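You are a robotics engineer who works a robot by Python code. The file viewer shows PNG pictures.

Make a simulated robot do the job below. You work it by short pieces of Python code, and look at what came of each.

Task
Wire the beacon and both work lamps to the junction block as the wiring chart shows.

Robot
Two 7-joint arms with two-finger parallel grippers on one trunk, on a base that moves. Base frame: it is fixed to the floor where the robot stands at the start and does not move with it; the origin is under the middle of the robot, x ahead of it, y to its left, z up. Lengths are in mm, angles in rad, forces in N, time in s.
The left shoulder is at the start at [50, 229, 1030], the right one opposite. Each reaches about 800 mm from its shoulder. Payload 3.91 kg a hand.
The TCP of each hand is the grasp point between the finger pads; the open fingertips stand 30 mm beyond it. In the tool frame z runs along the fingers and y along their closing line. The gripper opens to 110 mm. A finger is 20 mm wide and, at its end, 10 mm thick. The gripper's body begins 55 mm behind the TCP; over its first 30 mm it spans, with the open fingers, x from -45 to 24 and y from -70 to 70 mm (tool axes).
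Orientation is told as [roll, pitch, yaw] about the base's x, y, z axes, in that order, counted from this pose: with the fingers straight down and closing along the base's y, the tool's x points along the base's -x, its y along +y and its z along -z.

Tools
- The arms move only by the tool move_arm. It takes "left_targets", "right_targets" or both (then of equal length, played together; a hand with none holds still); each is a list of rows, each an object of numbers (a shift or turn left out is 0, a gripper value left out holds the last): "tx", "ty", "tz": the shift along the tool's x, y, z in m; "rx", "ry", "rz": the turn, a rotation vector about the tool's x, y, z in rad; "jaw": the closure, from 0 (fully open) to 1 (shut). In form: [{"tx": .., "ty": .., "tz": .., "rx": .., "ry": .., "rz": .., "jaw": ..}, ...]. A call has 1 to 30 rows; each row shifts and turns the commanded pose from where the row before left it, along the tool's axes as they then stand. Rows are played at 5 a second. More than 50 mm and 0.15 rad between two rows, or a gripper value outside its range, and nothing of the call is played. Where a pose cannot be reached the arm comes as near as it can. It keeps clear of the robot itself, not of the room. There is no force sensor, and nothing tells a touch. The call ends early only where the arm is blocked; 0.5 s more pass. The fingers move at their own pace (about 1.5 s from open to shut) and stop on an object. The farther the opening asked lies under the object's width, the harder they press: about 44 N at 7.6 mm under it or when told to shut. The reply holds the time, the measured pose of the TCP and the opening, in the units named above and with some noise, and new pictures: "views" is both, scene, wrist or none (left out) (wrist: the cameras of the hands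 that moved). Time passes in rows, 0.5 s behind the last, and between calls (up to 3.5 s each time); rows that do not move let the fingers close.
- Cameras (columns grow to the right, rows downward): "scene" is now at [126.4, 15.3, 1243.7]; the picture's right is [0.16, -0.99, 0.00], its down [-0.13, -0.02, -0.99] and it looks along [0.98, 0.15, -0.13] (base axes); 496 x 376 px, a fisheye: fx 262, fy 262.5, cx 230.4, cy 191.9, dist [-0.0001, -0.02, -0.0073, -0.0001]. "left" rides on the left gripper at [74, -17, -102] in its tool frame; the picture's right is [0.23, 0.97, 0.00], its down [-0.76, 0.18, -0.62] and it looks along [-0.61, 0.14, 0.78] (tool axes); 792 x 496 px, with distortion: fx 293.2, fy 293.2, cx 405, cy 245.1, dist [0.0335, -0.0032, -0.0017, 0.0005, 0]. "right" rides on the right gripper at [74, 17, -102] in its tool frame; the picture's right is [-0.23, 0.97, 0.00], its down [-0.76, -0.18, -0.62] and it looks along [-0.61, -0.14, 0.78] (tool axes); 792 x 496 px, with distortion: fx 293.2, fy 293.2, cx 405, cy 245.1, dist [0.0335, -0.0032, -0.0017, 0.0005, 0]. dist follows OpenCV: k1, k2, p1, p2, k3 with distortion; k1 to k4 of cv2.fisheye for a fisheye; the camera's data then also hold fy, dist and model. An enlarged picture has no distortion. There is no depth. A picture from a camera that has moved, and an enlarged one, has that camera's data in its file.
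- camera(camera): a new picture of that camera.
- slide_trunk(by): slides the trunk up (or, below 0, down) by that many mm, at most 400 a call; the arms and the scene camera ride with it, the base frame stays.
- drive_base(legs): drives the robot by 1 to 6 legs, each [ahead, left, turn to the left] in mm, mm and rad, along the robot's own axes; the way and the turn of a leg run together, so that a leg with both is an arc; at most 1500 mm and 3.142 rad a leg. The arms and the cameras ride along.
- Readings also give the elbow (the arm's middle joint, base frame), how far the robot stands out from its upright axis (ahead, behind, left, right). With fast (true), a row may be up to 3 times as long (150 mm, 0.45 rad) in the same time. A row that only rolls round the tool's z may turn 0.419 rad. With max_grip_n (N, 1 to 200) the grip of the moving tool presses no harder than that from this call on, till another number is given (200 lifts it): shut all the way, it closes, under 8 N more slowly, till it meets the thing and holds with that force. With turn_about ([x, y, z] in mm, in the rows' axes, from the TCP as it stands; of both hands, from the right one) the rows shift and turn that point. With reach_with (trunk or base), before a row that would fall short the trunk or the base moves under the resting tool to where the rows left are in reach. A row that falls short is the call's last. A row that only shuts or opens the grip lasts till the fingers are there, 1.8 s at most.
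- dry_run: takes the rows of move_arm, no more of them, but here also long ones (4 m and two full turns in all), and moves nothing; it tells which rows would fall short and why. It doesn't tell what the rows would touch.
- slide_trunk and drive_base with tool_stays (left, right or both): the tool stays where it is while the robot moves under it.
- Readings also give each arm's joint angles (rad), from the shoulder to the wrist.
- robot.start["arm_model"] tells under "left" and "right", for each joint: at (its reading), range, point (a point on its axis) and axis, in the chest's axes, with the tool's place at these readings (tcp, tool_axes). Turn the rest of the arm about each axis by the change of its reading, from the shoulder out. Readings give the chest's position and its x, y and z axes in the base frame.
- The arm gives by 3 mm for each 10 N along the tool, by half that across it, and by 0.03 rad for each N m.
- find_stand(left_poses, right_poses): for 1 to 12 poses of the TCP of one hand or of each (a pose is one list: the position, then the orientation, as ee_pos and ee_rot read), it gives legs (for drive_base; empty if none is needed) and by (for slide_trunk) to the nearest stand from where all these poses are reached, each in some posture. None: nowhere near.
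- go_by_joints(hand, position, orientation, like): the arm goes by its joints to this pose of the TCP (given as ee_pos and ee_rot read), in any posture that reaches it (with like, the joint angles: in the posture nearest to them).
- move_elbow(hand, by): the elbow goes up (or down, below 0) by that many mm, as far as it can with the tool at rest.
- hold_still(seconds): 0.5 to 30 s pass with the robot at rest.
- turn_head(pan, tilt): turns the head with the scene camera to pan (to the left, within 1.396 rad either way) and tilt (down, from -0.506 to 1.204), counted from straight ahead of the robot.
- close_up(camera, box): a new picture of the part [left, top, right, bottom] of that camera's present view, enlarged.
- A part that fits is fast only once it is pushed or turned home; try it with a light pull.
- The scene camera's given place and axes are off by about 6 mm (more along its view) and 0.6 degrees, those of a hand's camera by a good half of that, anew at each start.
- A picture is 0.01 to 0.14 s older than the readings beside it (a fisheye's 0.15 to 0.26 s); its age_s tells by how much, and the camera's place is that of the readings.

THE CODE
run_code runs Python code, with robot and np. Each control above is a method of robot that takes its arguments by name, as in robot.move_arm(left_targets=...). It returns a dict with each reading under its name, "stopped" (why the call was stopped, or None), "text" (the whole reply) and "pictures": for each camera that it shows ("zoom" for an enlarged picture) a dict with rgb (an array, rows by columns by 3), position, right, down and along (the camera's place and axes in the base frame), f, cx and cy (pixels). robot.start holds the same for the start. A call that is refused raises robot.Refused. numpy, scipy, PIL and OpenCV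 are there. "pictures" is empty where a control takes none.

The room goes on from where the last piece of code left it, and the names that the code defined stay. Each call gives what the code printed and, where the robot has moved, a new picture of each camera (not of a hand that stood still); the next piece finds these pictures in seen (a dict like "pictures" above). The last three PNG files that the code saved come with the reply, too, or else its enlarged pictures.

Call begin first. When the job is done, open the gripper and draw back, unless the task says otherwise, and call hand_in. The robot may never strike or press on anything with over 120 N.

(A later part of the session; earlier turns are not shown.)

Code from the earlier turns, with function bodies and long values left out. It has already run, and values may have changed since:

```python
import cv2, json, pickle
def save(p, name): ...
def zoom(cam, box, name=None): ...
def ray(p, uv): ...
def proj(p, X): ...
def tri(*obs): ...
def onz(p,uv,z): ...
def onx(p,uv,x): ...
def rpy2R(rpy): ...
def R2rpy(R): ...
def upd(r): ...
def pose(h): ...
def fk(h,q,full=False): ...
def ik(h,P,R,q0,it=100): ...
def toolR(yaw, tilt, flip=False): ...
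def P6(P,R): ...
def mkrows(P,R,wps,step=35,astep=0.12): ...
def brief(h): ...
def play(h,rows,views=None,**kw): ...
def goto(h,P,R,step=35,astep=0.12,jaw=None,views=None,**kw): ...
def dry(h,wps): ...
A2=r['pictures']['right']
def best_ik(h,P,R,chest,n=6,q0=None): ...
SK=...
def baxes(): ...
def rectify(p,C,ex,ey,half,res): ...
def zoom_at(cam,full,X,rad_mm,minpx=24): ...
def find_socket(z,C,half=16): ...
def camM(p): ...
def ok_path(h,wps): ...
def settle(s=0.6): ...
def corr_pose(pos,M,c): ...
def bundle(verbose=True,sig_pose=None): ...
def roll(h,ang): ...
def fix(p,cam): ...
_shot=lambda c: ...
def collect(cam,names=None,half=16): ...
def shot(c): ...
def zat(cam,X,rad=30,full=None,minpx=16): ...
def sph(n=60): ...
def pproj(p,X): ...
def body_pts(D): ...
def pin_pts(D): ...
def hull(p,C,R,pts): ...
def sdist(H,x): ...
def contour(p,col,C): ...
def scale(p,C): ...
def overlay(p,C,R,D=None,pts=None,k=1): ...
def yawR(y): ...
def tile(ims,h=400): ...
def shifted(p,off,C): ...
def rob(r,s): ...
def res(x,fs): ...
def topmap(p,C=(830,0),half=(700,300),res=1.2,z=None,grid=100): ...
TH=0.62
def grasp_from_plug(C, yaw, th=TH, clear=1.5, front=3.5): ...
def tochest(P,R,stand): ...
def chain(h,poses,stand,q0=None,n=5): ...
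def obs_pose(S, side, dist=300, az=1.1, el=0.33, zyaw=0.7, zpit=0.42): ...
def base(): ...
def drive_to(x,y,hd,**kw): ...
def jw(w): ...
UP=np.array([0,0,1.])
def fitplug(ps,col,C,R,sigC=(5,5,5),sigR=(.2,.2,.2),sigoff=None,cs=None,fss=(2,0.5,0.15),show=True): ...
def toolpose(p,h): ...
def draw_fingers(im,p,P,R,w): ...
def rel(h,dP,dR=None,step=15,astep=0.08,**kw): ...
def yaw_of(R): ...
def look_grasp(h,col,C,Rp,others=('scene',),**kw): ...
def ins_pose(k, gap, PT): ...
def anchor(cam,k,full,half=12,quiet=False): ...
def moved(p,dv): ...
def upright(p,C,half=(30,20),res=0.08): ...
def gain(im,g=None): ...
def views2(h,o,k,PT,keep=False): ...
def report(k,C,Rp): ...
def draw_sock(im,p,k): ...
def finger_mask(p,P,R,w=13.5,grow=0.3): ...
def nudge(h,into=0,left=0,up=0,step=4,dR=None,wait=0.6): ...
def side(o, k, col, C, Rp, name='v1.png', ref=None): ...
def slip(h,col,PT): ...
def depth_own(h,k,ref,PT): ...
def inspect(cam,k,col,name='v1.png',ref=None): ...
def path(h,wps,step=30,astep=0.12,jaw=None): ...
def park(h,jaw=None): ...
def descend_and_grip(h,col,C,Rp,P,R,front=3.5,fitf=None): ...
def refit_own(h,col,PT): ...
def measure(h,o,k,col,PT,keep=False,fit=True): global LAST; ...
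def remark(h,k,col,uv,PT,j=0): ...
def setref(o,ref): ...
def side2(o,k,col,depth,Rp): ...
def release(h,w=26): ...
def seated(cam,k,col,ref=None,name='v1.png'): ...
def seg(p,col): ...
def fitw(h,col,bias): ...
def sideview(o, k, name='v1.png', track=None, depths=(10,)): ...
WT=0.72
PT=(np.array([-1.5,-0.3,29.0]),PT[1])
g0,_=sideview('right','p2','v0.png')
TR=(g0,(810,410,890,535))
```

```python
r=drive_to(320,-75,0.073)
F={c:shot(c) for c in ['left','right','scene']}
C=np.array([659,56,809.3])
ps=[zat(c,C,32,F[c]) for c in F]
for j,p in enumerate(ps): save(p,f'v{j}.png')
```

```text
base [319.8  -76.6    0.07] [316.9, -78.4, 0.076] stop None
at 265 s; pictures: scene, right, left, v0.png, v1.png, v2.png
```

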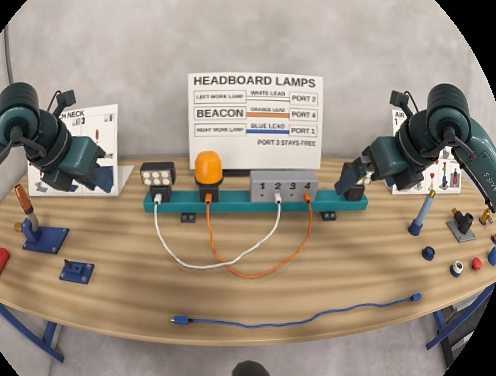

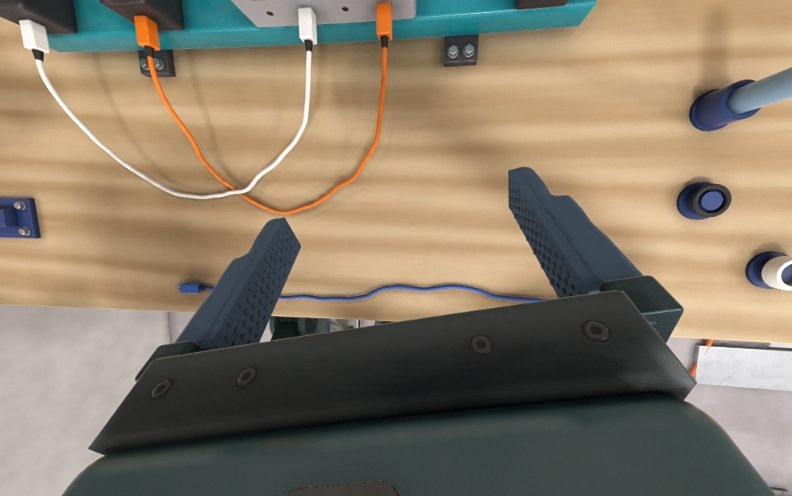

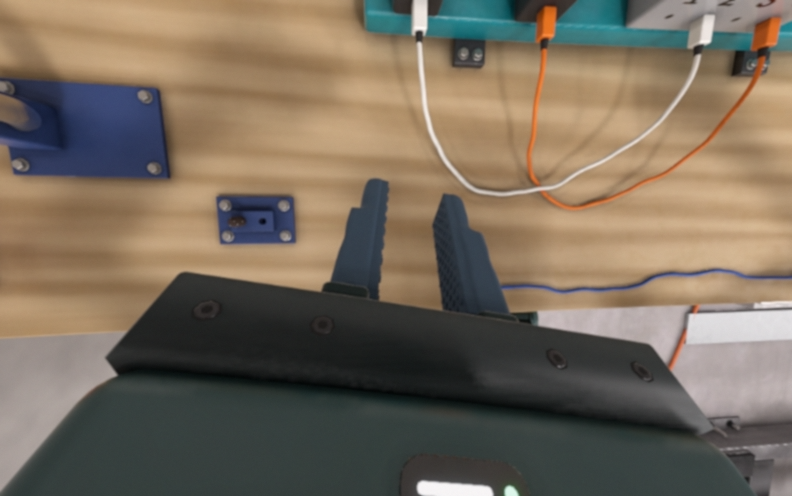

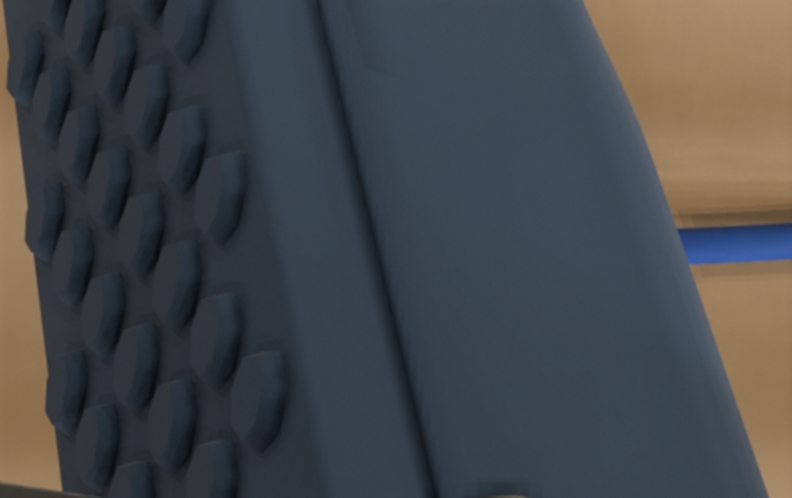

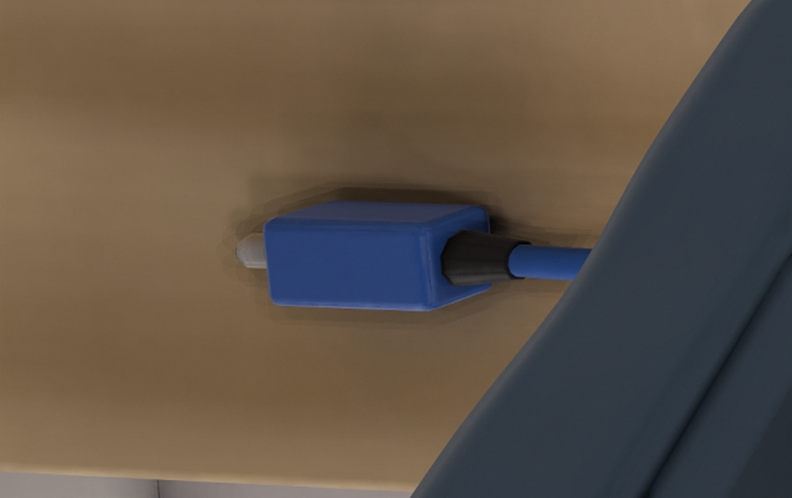

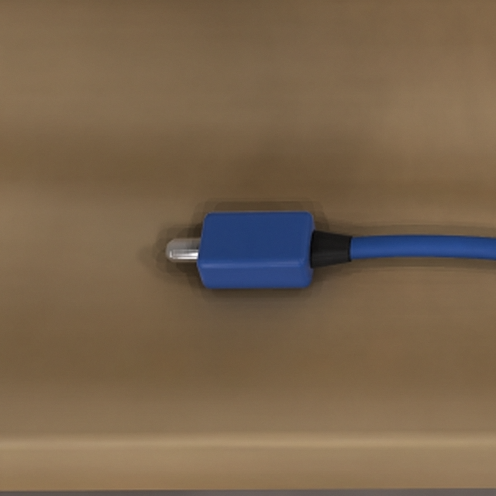

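```python
def seg(p,col):
    im=cv2.GaussianBlur(p['rgb'],(0,0),1.0).astype(float)+1;r,g,b=im[...,0],im[...,1],im[...,2]
    if col=='white': m=(b/r>WT)&(b/r<1.12)&(im.mean(2)>55)
    elif col=='orange': m=(g/r<0.62)&(b/r<0.45)&(r>30)
    else: m=(b/r>1.25)&(b/g>1.42)&(b>30)
    return cv2.morphologyEx(m.astype(np.uint8),cv2.MORPH_OPEN,np.ones((3,3),np.uint8))
C,Rp=fitplug(ps[1:],'blue',C,yawR(1.6),sigC=(5,5,.5),sigR=(.03,.03,.2),sigoff=[1,2],show=False)
G=grasp_from_plug(C,yaw_of(Rp));print(G[0])
r=path('left',[([720,280,1100],toolR(-0.3,0.55,True))],jaw=0.0)
r=path('right',[(G[0]+[0,-80,150],toolR(1.1,TH,True)),(G[0]+UP*90,G[1])],jaw=jw(28))
r=path('right',[(G[0]+UP*40,G[1])],step=15);settle()
C,Rp,P,R=look_grasp('right','blue',C,Rp,sigR=(.02,.02,.2))
print('to go',grasp_from_plug(C,yaw_of(Rp))[0]-P)
```

```text
plug [658.7   57.33 809.28] rpy [-0.041, 0.0, 1.648] offs [-0.95  0.55  2.91  1.69]
[659.86  42.3  834.01]
left pos [719.7, 281.3, 1100.0] rot [0.004, 0.552, 2.841] w 110.0 q [1.307, 1.386, -0.808, 2.094, -1.534, 1.506, 0.33] elb [404.3, 460.9, 1127.9] stop None
right pos [659.6, 41.2, 924.5] rot [0.003, 0.619, -1.49] w 28.4 q [1.148, 0.332, -1.333, 1.976, -1.897, 1.183, -0.021] elb [668.5, -364.8, 1015.3] stop None
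right pos [660.0, 41.6, 874.3] rot [0.003, 0.619, -1.49] w 28.4 q [1.063, 0.34, -1.398, 1.927, -1.984, 1.103, -0.073] elb [654.9, -366.5, 992.3] stop None
plug [658.62  56.54 805.67] rpy [-0.025, -0.002, 1.645] offs [-0.  0.]
tcp(cam) [660.43  42.7  873.43] plug in tool [-27.94  -0.93  63.27] offset world [ -1.81  13.83 -67.75]
to go [ -0.69  -1.2  -43.02]
at 272 s; pictures: scene, right, left, v0.png, v1.png
```

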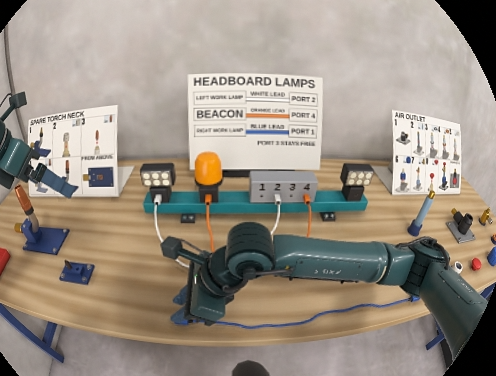

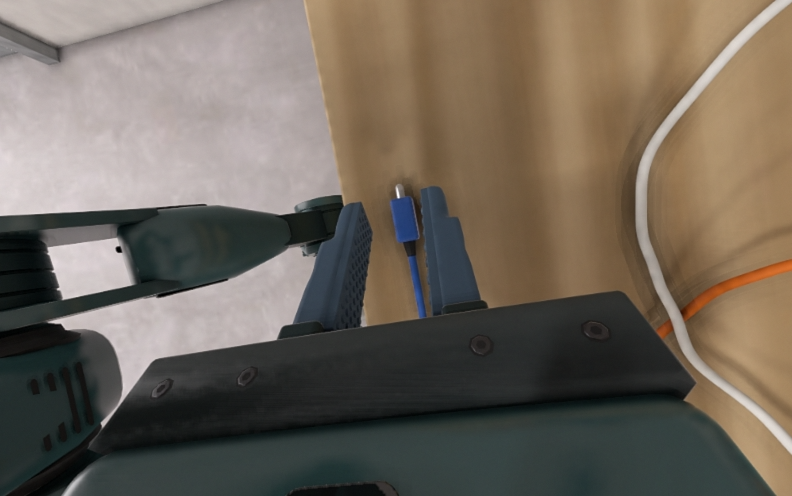

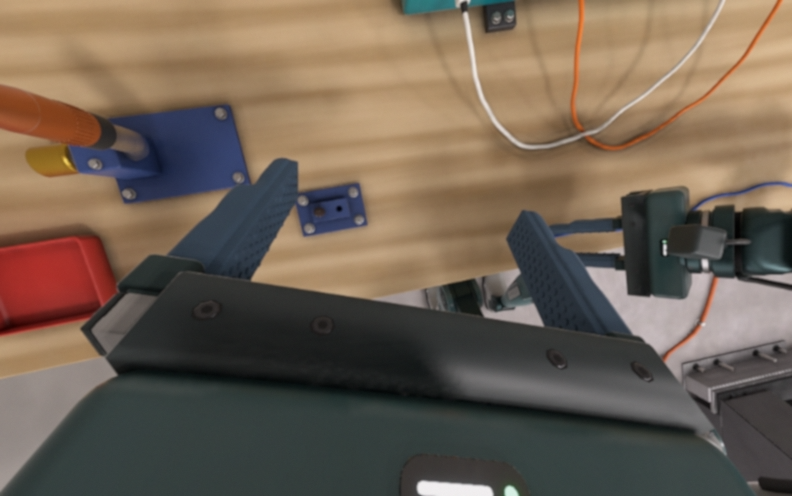

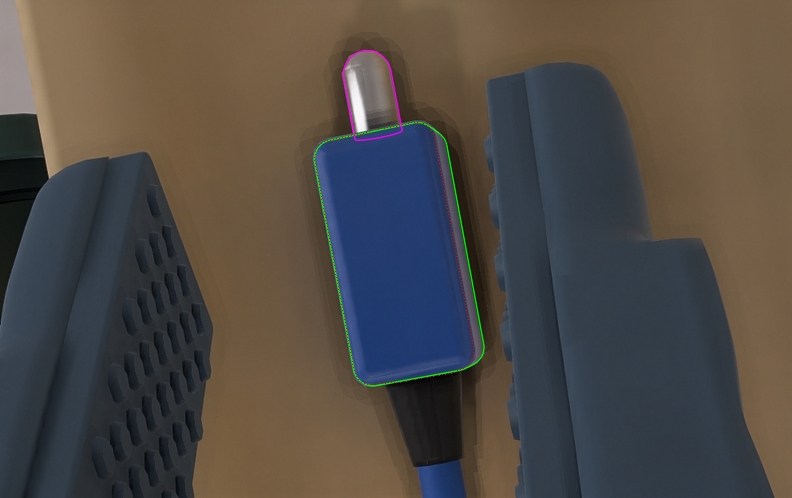

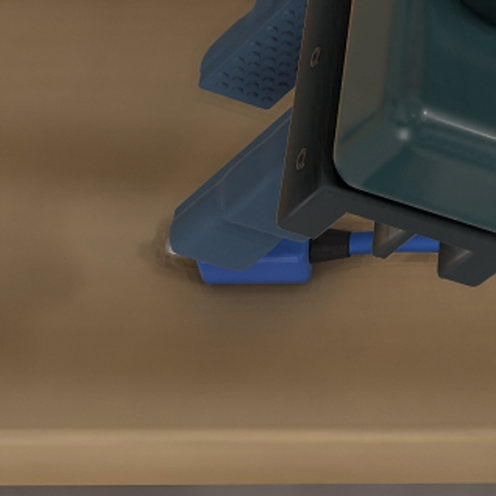

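```python
C=C+UP*3.0
PT=descend_and_grip('right','blue',C,Rp,P,R,fitf=fitw('right','blue',-2.3));print(PT[0])
PT=refit_own('right','blue',PT)
```

```text
right pos [659.5, 39.7, 838.0] rot [-0.005, 0.621, -1.501] w 28.4 q [1.0, 0.349, -1.438, 1.885, -2.035, 1.044, -0.108] elb [646.4, -368.5, 974.4] stop None
plug [658.68  57.03 805.17] rpy [-0.013, -0.003, 1.648] offs [-0.  0.]
tcp(cam) [659.72  40.97 836.15] plug in tool [-4.88  0.24 34.57] offset world [ -1.05  16.06 -30.98]
to go [ 0.56  0.87 -3.29]
plug [657.99  56.32 806.15] rpy [0.001, -0.005, 1.648] offs [-0.  0.]
tcp(cam) [659.14  41.22 834.46] plug in tool [-4.1   0.08 31.85] offset world [ -1.15  15.1  -28.32]
right pos [659.2, 41.2, 833.4] rot [-0.005, 0.621, -1.501] w 12.6 q [0.997, 0.346, -1.442, 1.878, -2.039, 1.038, -0.11] elb [645.1, -367.1, 976.2] stop None
right pos [659.7, 40.4, 857.8] rot [-0.005, 0.621, -1.503] w 12.6 q [1.035, 0.346, -1.412, 1.911, -2.004, 1.08, -0.086] elb [652.2, -370.3, 982.5] stop None
[-2.79  0.   29.74]
plug [658.68  56.55 833.01] rpy [0.005, 0.0, 1.643] offs [ 0. -0.]
plug in tool [-2.86  0.26 29.71]
at 278 s; pictures: scene, right, v0.png, v1.png
```

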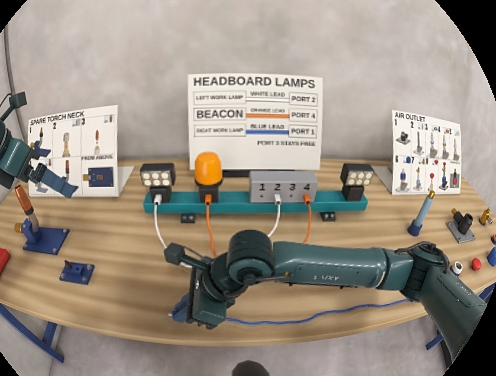

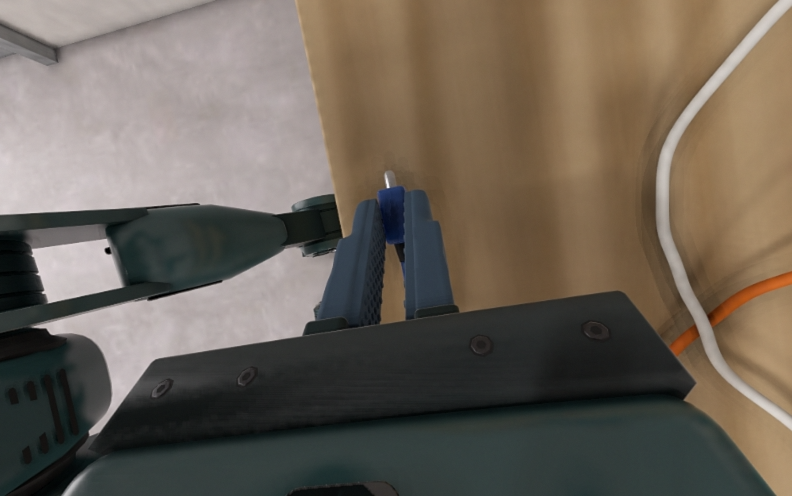

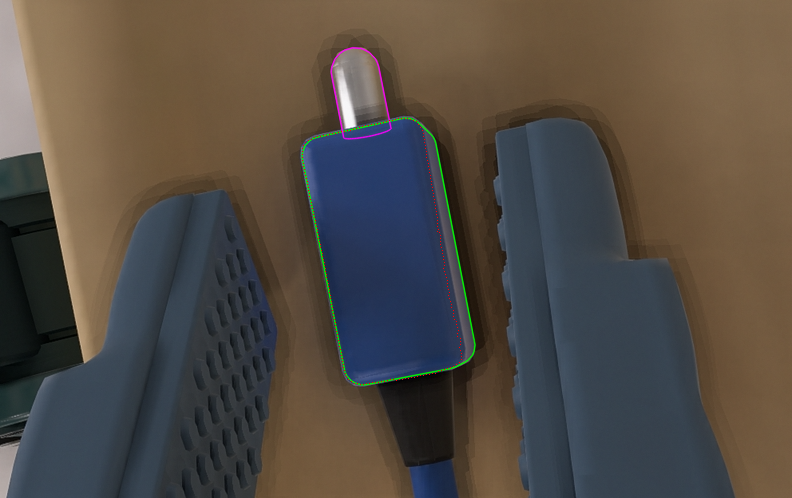

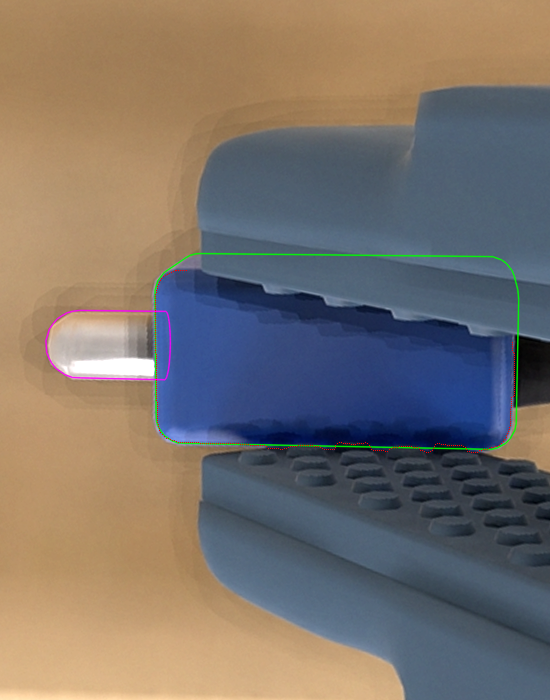

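```python
PT=(np.array([-2.85,0.15,29.7]),PT[1])
I=ins_pose('p1',25,PT)
r=path('right',[([670,30,930],toolR(1.55,TH,True)),([760,-10,950],toolR(1.05,TH,True)),([870,-85,940],toolR(0.35,TH,True)),(I[0]+[-8,0,18],I[1]),I],step=15,astep=0.08)
O=obs_pose(SK['p1'],1,dist=325,el=0.43);print(O[0])
r=path('left',[(O[0]+[-50,50,70],O[1]),O],step=25);settle()
e,C,Rp,PT1=measure('right','left','p1','blue',PT,fit=False)
```

```text
right pos [922.9, -106.7, 903.2] rot [0.0, 0.622, -3.072] w 12.6 q [1.168, 0.368, -1.237, 1.51, -2.499, 1.401, 1.059] elb [670.2, -374.9, 1024.5] stop None
[872.14  31.42 985.63]
left pos [871.4, 31.1, 984.4] rot [1.144, 0.003, -2.2] w 110.0 q [0.923, 0.696, -0.984, 1.909, -2.409, 0.757, 2.007] elb [543.3, 357.8, 994.6] stop None
  right p1 score 0.92 r 3.28 rms 0.04 seen-known [ 0.01 -0.15  0.12]
  left p1 score 0.90 r 3.23 rms 0.04 seen-known [ 0.   -0.04  1.17]
by own camera and grip:
TIP: into -25.32 left 0.51 up 1.29 | roll -0.000 pitch(down) -0.002 yaw -0.003
at 288 s; pictures: scene, right, left, v0.png, v1.png
```

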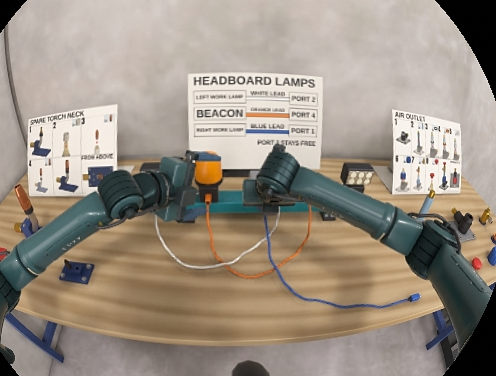

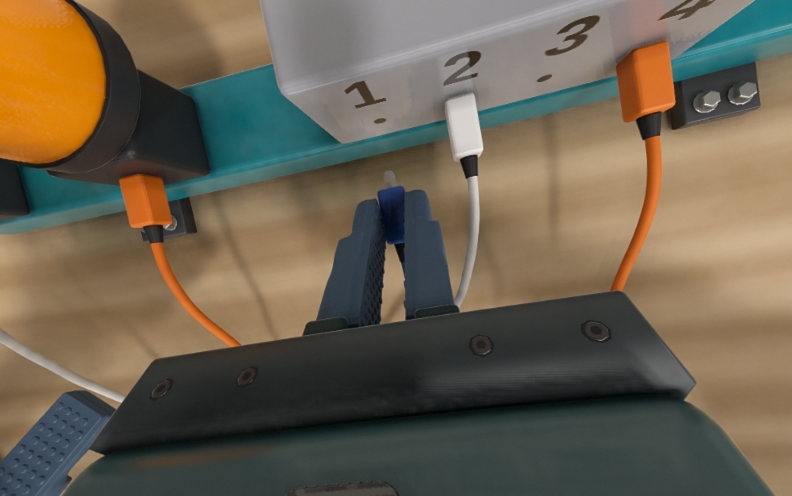

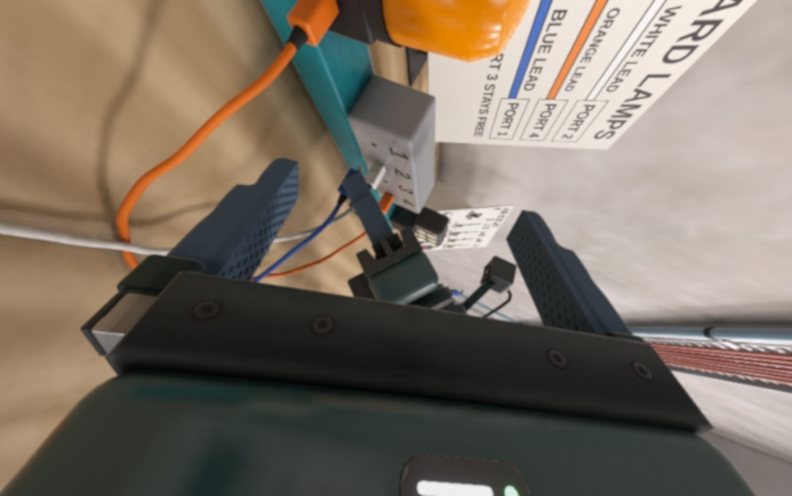

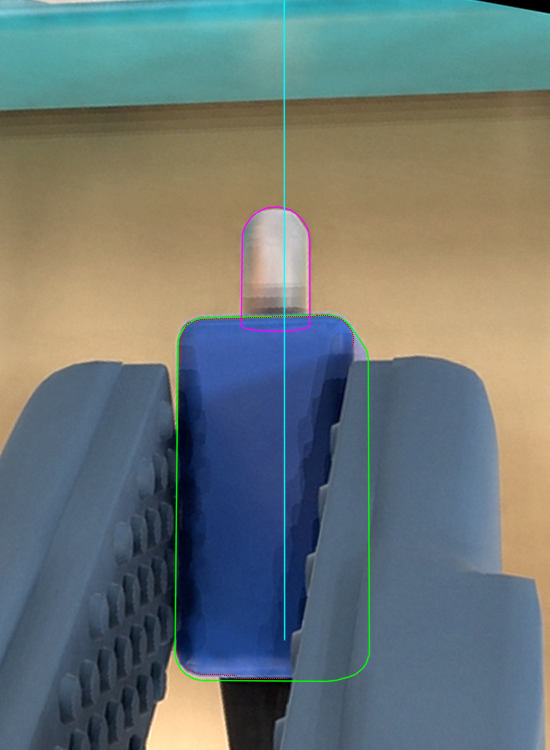

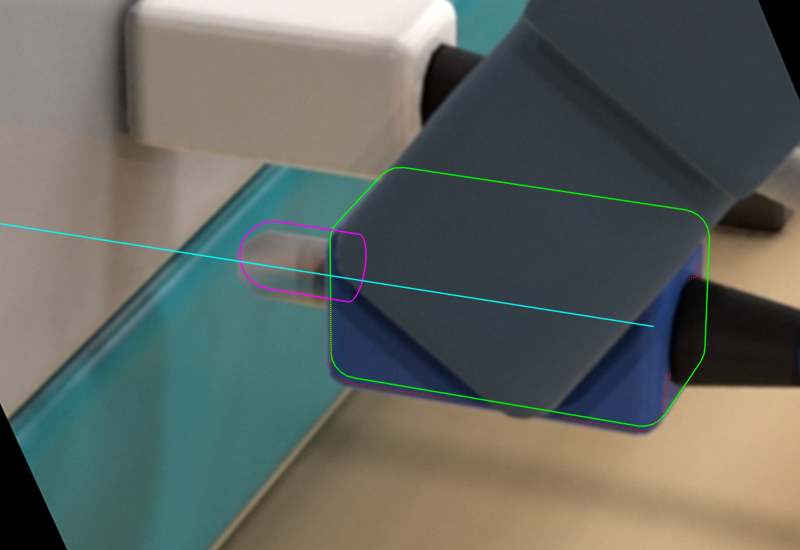

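```python
r=nudge('right',21.3,-0.5,-0.6);brief('right')
e,C,Rp,PT1=measure('right','left','p1','blue',PT,fit=True)
```

```text
right pos [945.4, -106.0, 902.7] rot [0.0, 0.622, -3.072] w 12.6 q [1.185, 0.335, -1.232, 1.405, -2.487, 1.354, 1.009] elb [669.6, -364.5, 1027.2] stop None
  right p1 score 0.93 r 3.27 rms 0.05 seen-known [-0.01  0.13 -0.53]
  left p1 score 0.91 r 3.23 rms 0.04 seen-known [ 0.   -0.06  1.14]
by own camera and grip:
TIP: into -4.15 left -0.11 up 0.78 | roll 0.000 pitch(down) -0.003 yaw -0.002
plug [ 959.59 -104.86  876.64] rpy [0.0, 0.011, 0.07] offs [ 0.  0. -0. -0.]
TIP: into -4.15 left -0.14 up 0.16 | roll 0.000 pitch(down) 0.011 yaw -0.003
plug in tool [-3.01  0.17 29.93]
at 291 s; pictures: scene, right, v0.png, v1.png
```

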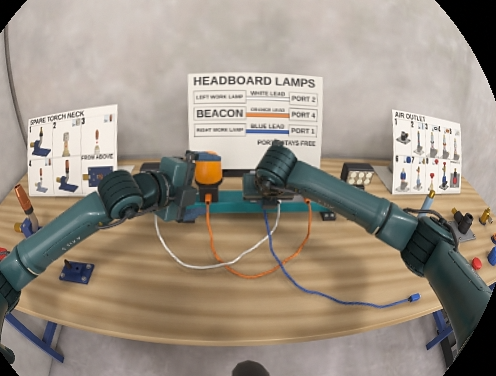

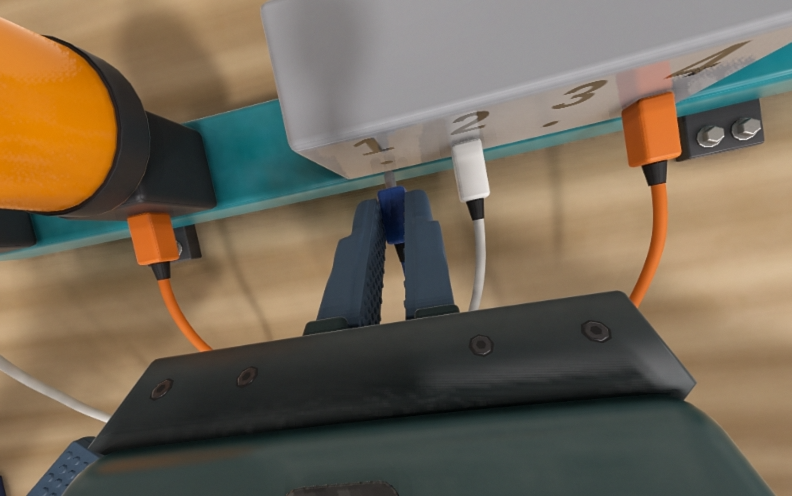

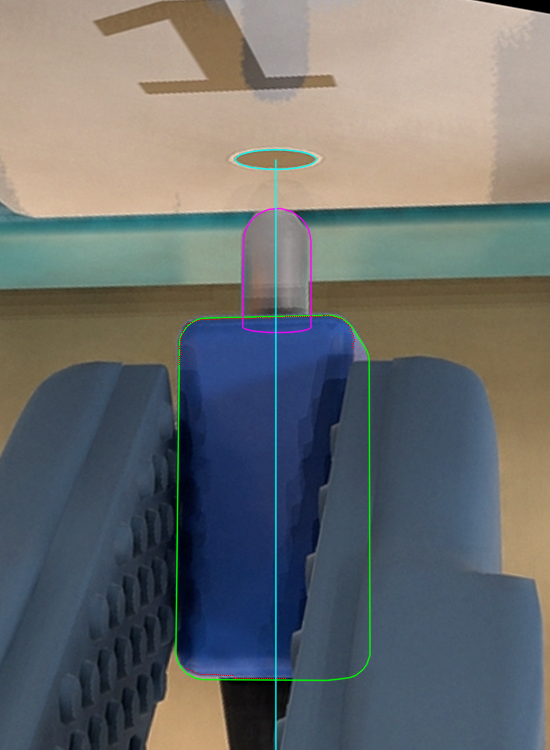

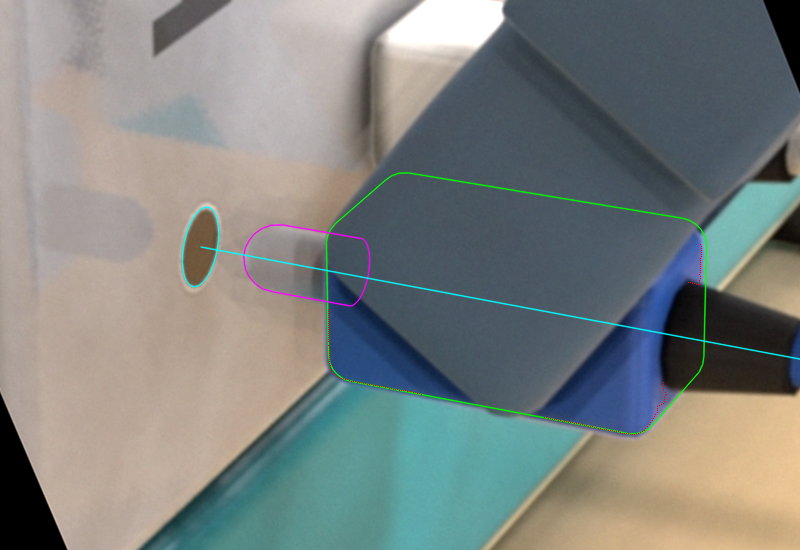

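```python
PT=(np.array([-3.0,0.15,29.95]),PT[1])
g0,_=sideview('left','p1','v0.png')
r=nudge('right',5.2,0.05,-0.05,step=1.5,wait=0)
r=nudge('right',5,0,-0.5,step=1.5);brief('right')
depth_own('right','p1','p3',PT)
g,p=sideview('left','p1','v1.png',depths=(4,))
```

```text
right pos [952.8, -104.6, 902.6] rot [0.001, 0.621, -3.071] w 12.6 q [1.194, 0.318, -1.23, 1.358, -2.478, 1.339, 0.988] elb [672.1, -357.2, 1028.2] stop None
TIP: into 3.32 left -0.19 up -0.01 | roll -0.000 pitch(down) 0.001 yaw -0.003
at 293 s; pictures: scene, right, v0.png, v1.png
```

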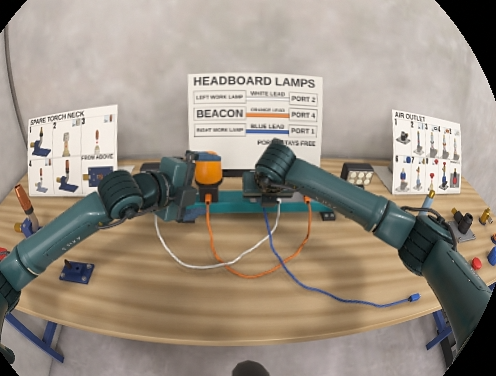

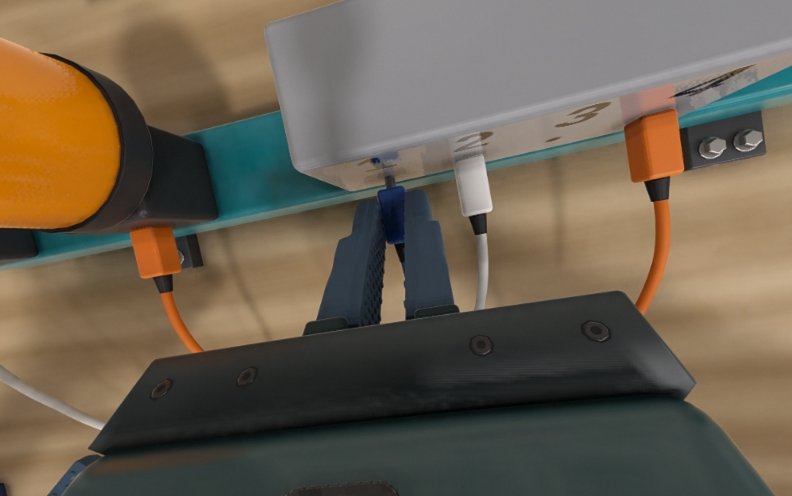

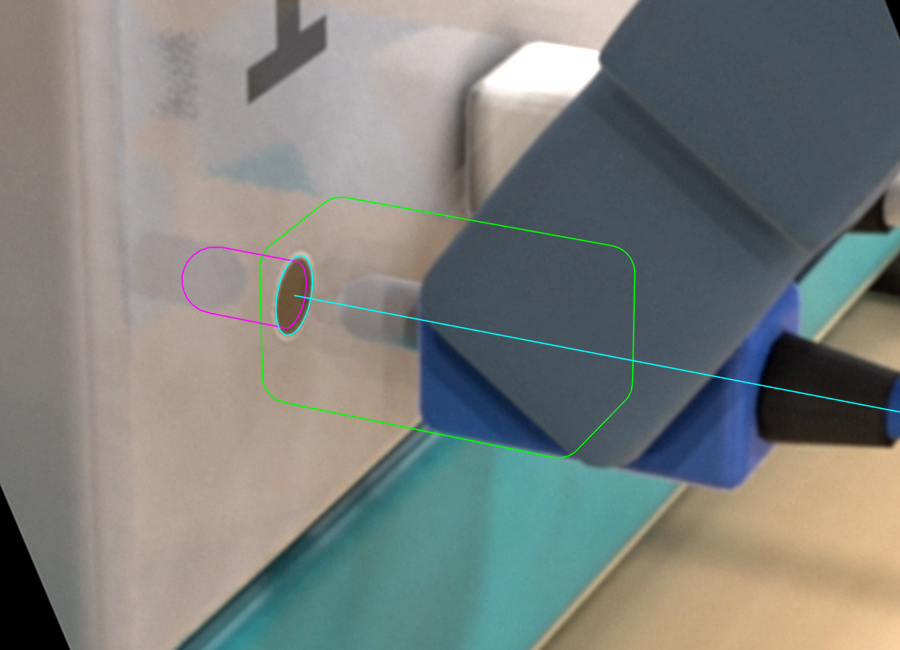

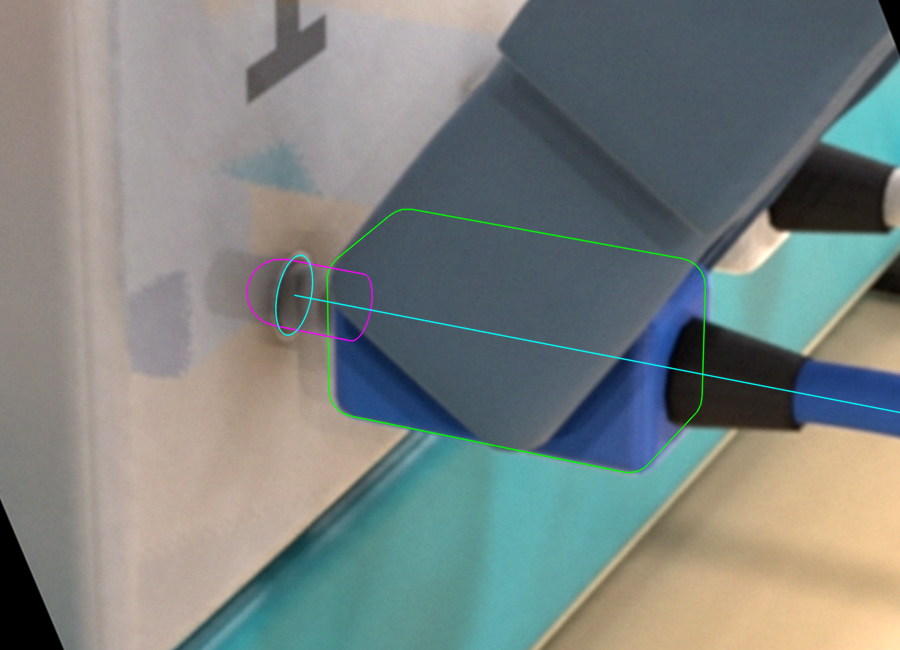

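```python
TR=(g0,(235,35,340,115))
r=nudge('right',9.5,0,-1.3,step=1.5);brief('right');depth_own('right','p1','p3',PT)
g,p=sideview('left','p1','v0.png',track=TR)
r=nudge('right',1.5,0,-0.2,step=1.5);brief('right');depth_own('right','p1','p3',PT)
g,p=sideview('left','p1','v1.png',track=TR)
```

```text
right pos [960.3, -104.1, 903.4] rot [0.002, 0.614, -3.071] w 12.6 q [1.203, 0.298, -1.229, 1.311, -2.468, 1.326, 0.965] elb [673.5, -352.8, 1030.7] stop None
no ref
sway px -9 3 match 0.99
right pos [960.4, -104.1, 903.5] rot [0.005, 0.611, -3.069] w 12.6 q [1.204, 0.297, -1.229, 1.306, -2.464, 1.326, 0.962] elb [673.5, -352.8, 1030.7] stop None
no ref
sway px -8 3 match 0.99
at 297 s; pictures: scene, right, v0.png, v1.png
```

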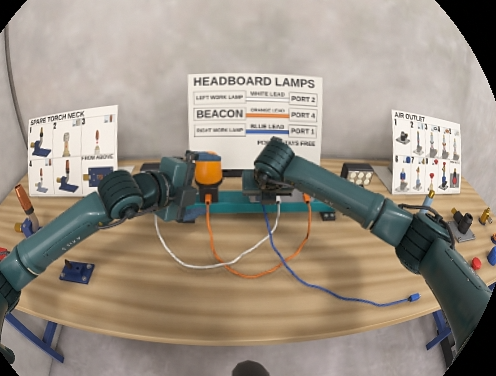

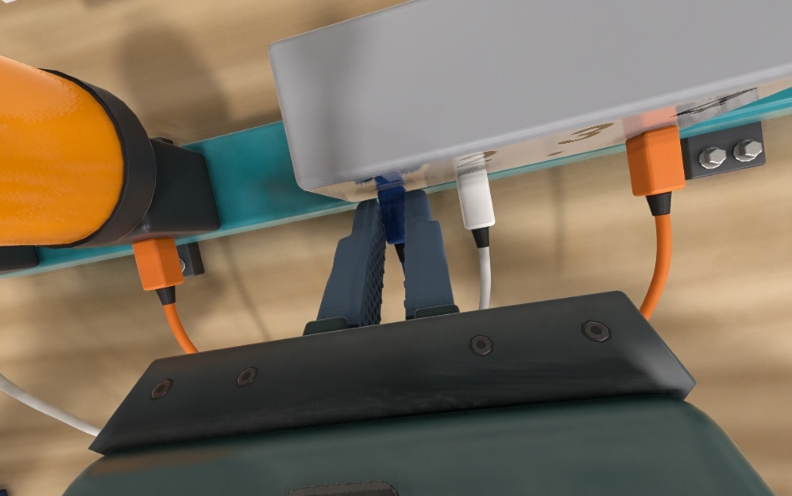

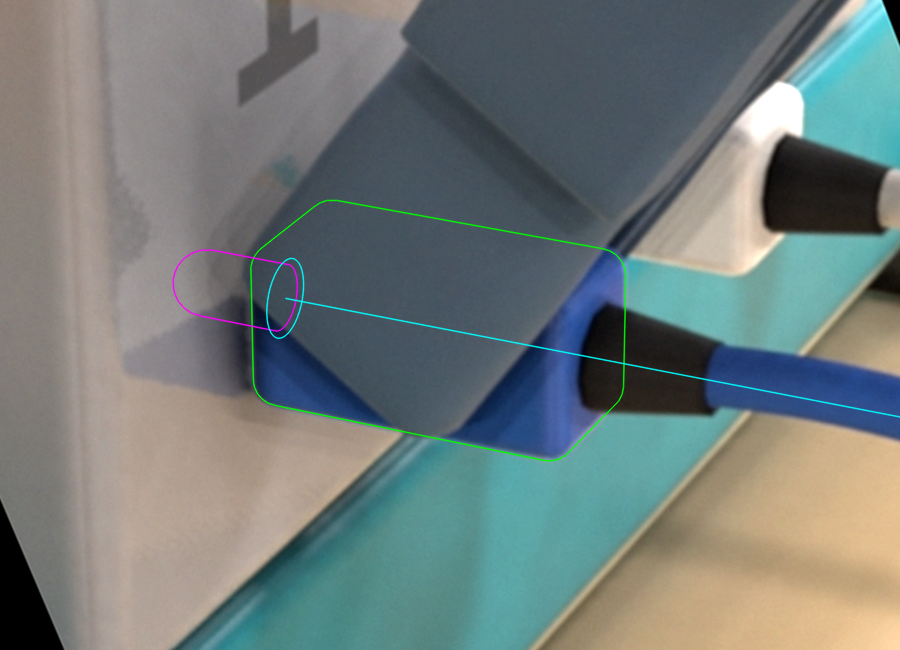

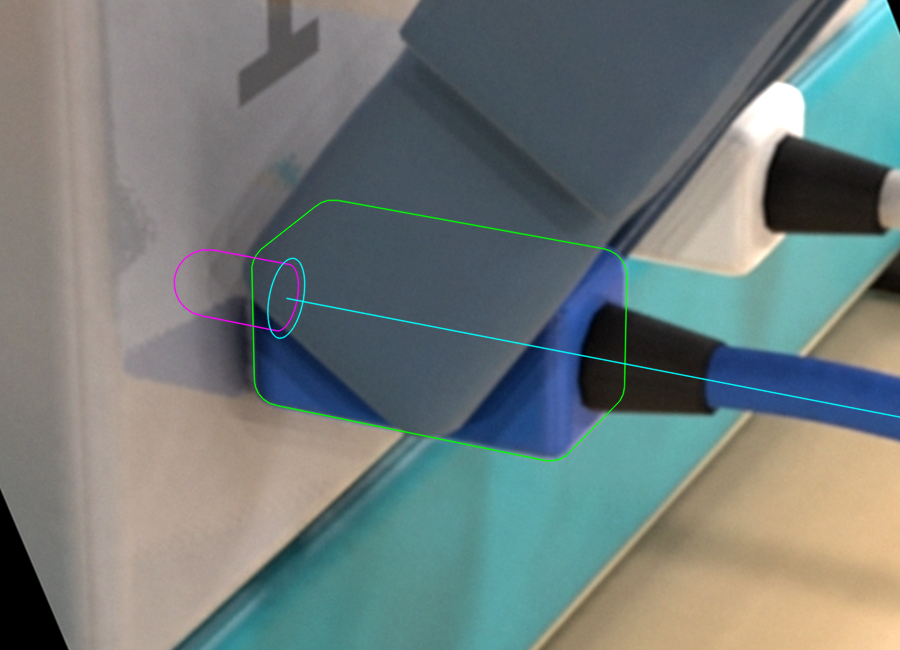

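```python
r=nudge('right',-6,0,1.8,step=2,wait=0)
r=nudge('right',-2.3,0,0.3,step=2);brief('right')
g,p=sideview('left','p1','v0.png',track=TR)
release('right',w=23)
g,p=sideview('left','p1','v1.png',track=TR)
r=park('left');r=park('right')
save(topmap(shot('scene')),'v2.png')
```

```text
right pos [960.0, -104.3, 902.9] rot [-0.003, 0.63, -3.072] w 12.6 q [1.196, 0.311, -1.23, 1.337, -2.484, 1.321, 0.979] elb [674.5, -357.1, 1029.1] stop None
sway px -7 10 match 0.98
right pos [960.2, -104.3, 903.1] rot [-0.002, 0.618, -3.073] w 22.7 q [1.199, 0.305, -1.227, 1.325, -2.471, 1.325, 0.969] elb [675.8, -353.5, 1029.9] stop None
right pos [873.1, -110.8, 991.2] rot [-0.002, 0.618, -3.073] w 22.7 q [1.271, 0.422, -1.154, 1.761, -2.379, 1.656, 1.122] elb [674.4, -391.4, 1055.1] stop None
sway px -7 8 match 0.97
left pos [753.8, 193.9, 1076.2] rot [0.006, 0.55, 3.019] w 110.0 q [1.449, 1.086, -1.044, 2.155, -1.798, 1.578, 0.81] elb [491.6, 434.1, 1125.0] stop None
right pos [787.0, -278.1, 1075.7] rot [-0.003, 0.552, -2.868] w 22.7 q [1.316, 1.03, -0.876, 2.161, -1.841, 1.67, 0.799] elb [576.7, -546.0, 1098.8] stop None
at 309 s; pictures: scene, right, left, v0.png, v1.png, v2.png
```

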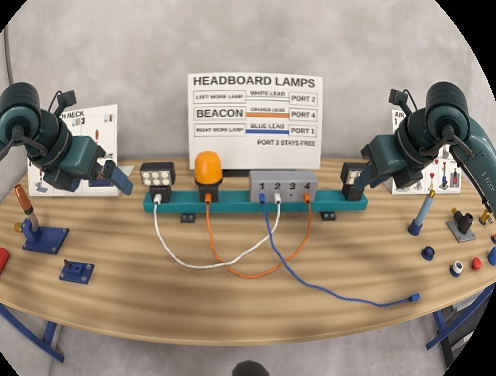

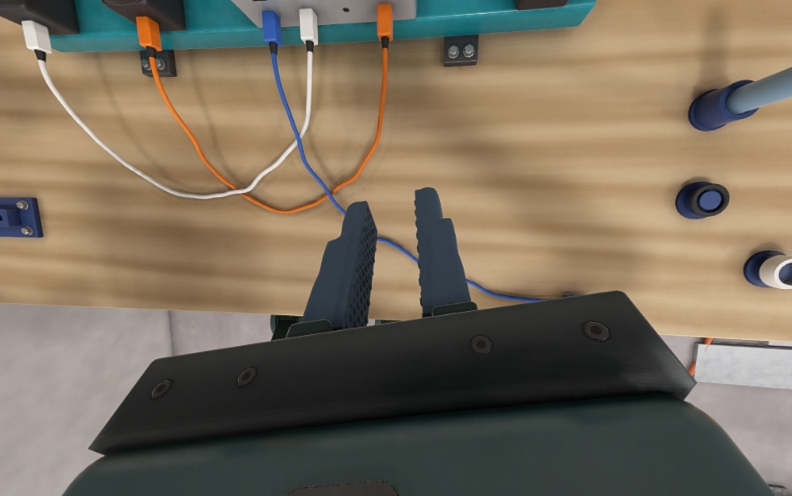

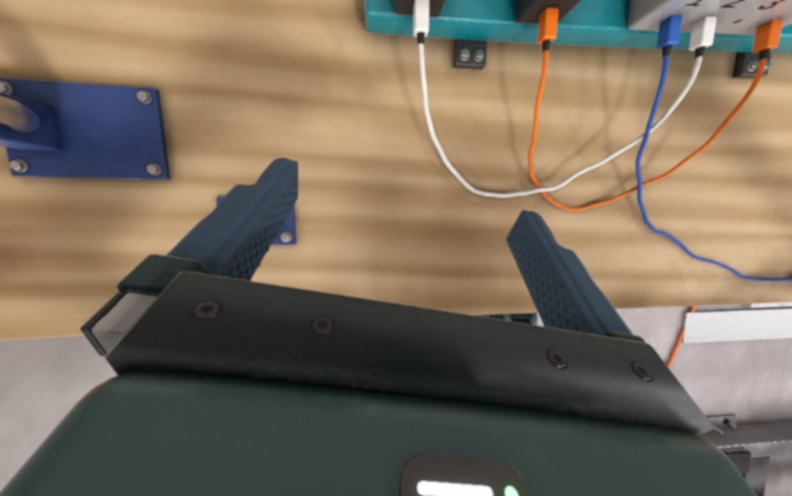

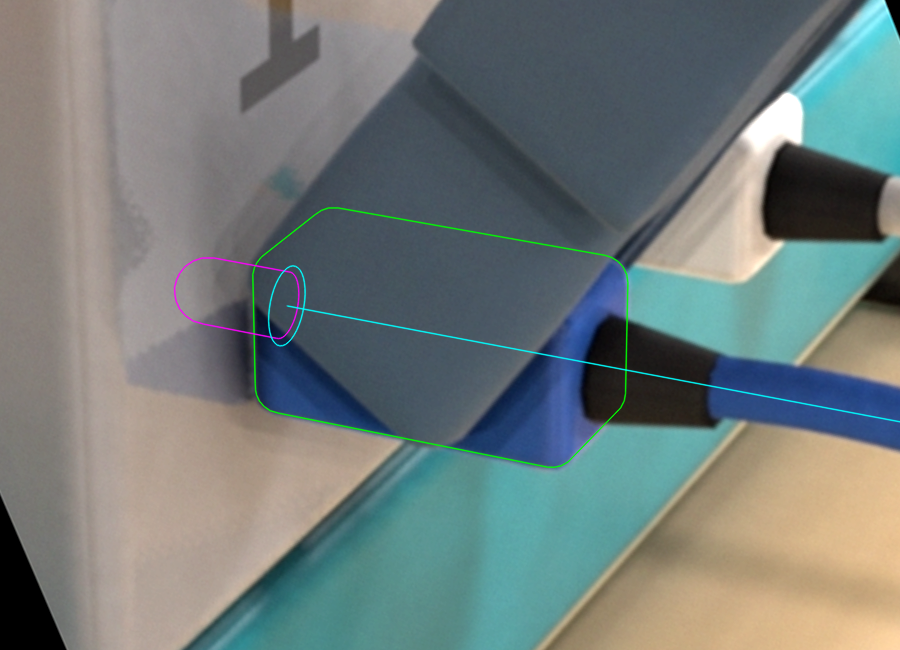

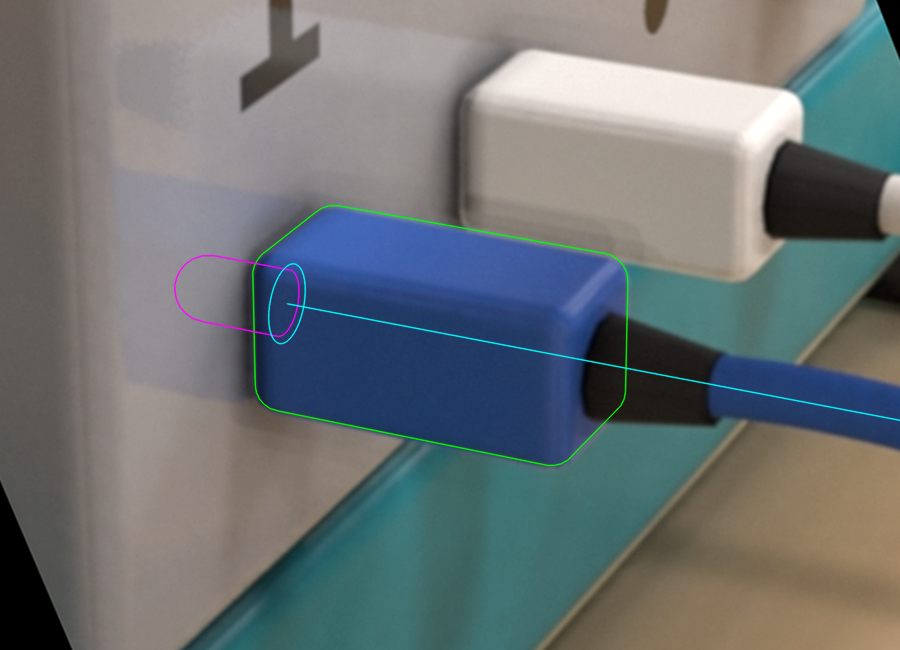

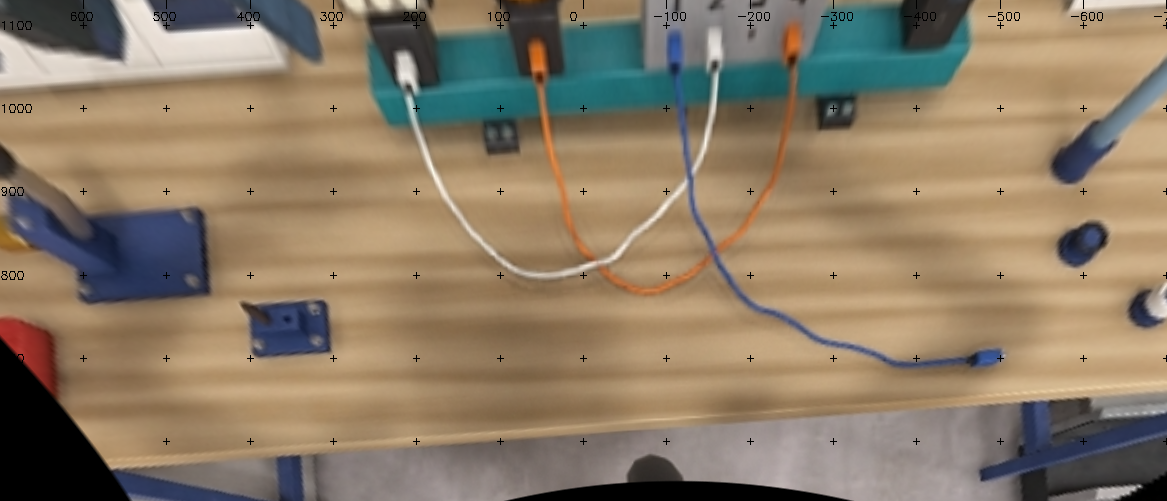

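```python
A2f=fix(A2,'right')
for uv in [(140,0),(202,108),(170,176),(173,280)]: print('floor cable',onz(A2f,uv,5))
r=upd(robot.turn_head(pan=-0.6,tilt=0.75));Sx=fix(r['pictures']['scene'],'scene')
save(cv2.resize(Sx['rgb'],None,fx=2,fy=2,interpolation=cv2.INTER_CUBIC),'v.png')
```

```text
floor cable [ -591.67 -1129.16     5.  ]
floor cable [ -204.75 -1016.14     5.  ]
floor cable [    2.19 -1217.2      5.  ]
floor cable [  396.46 -1331.84     5.  ]
at 310 s; pictures: scene, v.png
```

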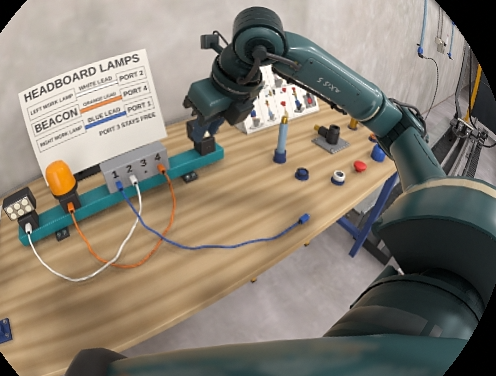

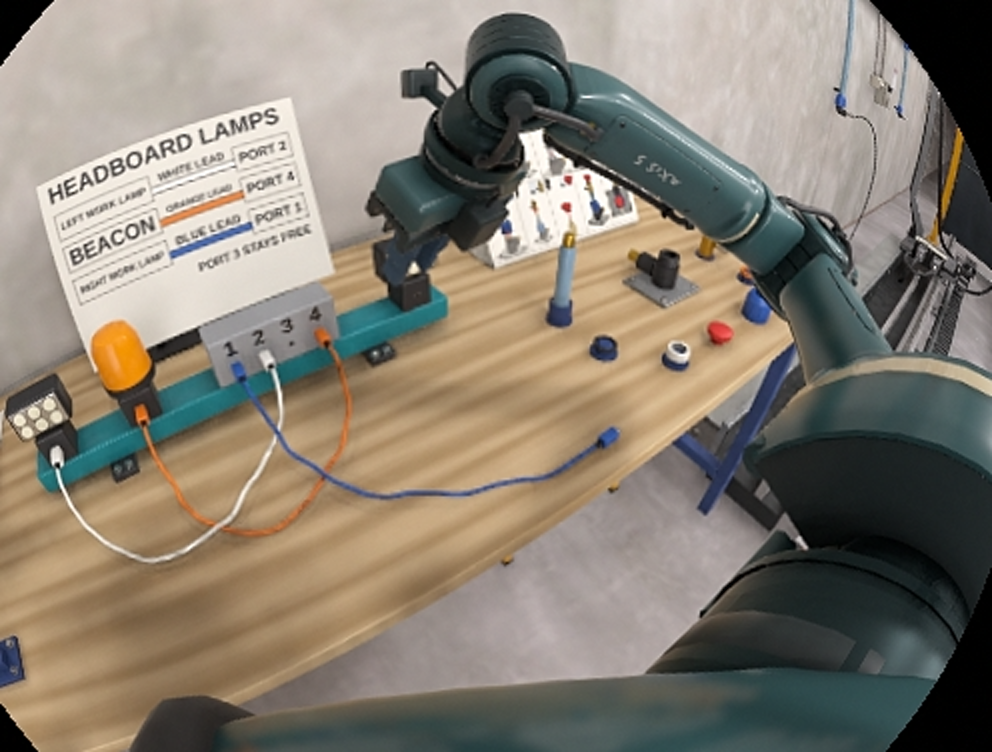

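```python
r=upd(robot.turn_head(pan=0.0,tilt=0.65))
r=path('right',[([770,-280,1100],toolR(0.27,0.55,True))],jaw=0.0)
r=drive_to(345,-430,0.073)
F={c:shot(c) for c in ['left','right','scene']}
C=np.array([699,-480,809.3])
ps=[zat(c,C,32,F[c]) for c in F]
for j,p in enumerate(ps):
    if p is not None: save(p,f'v{j}.png')
```

```text
right pos [770.0, -280.2, 1100.8] rot [0.0, 0.549, -2.871] w 103.2 q [1.368, 1.035, -0.838, 2.183, -1.773, 1.733, 0.824] elb [576.5, -549.4, 1110.2] stop None
base [ 343.4  -430.1     0.07] [344.8, -427.4, 0.066] stop None
at 317 s; pictures: scene, right, left, v0.png, v1.png, v2.png
```

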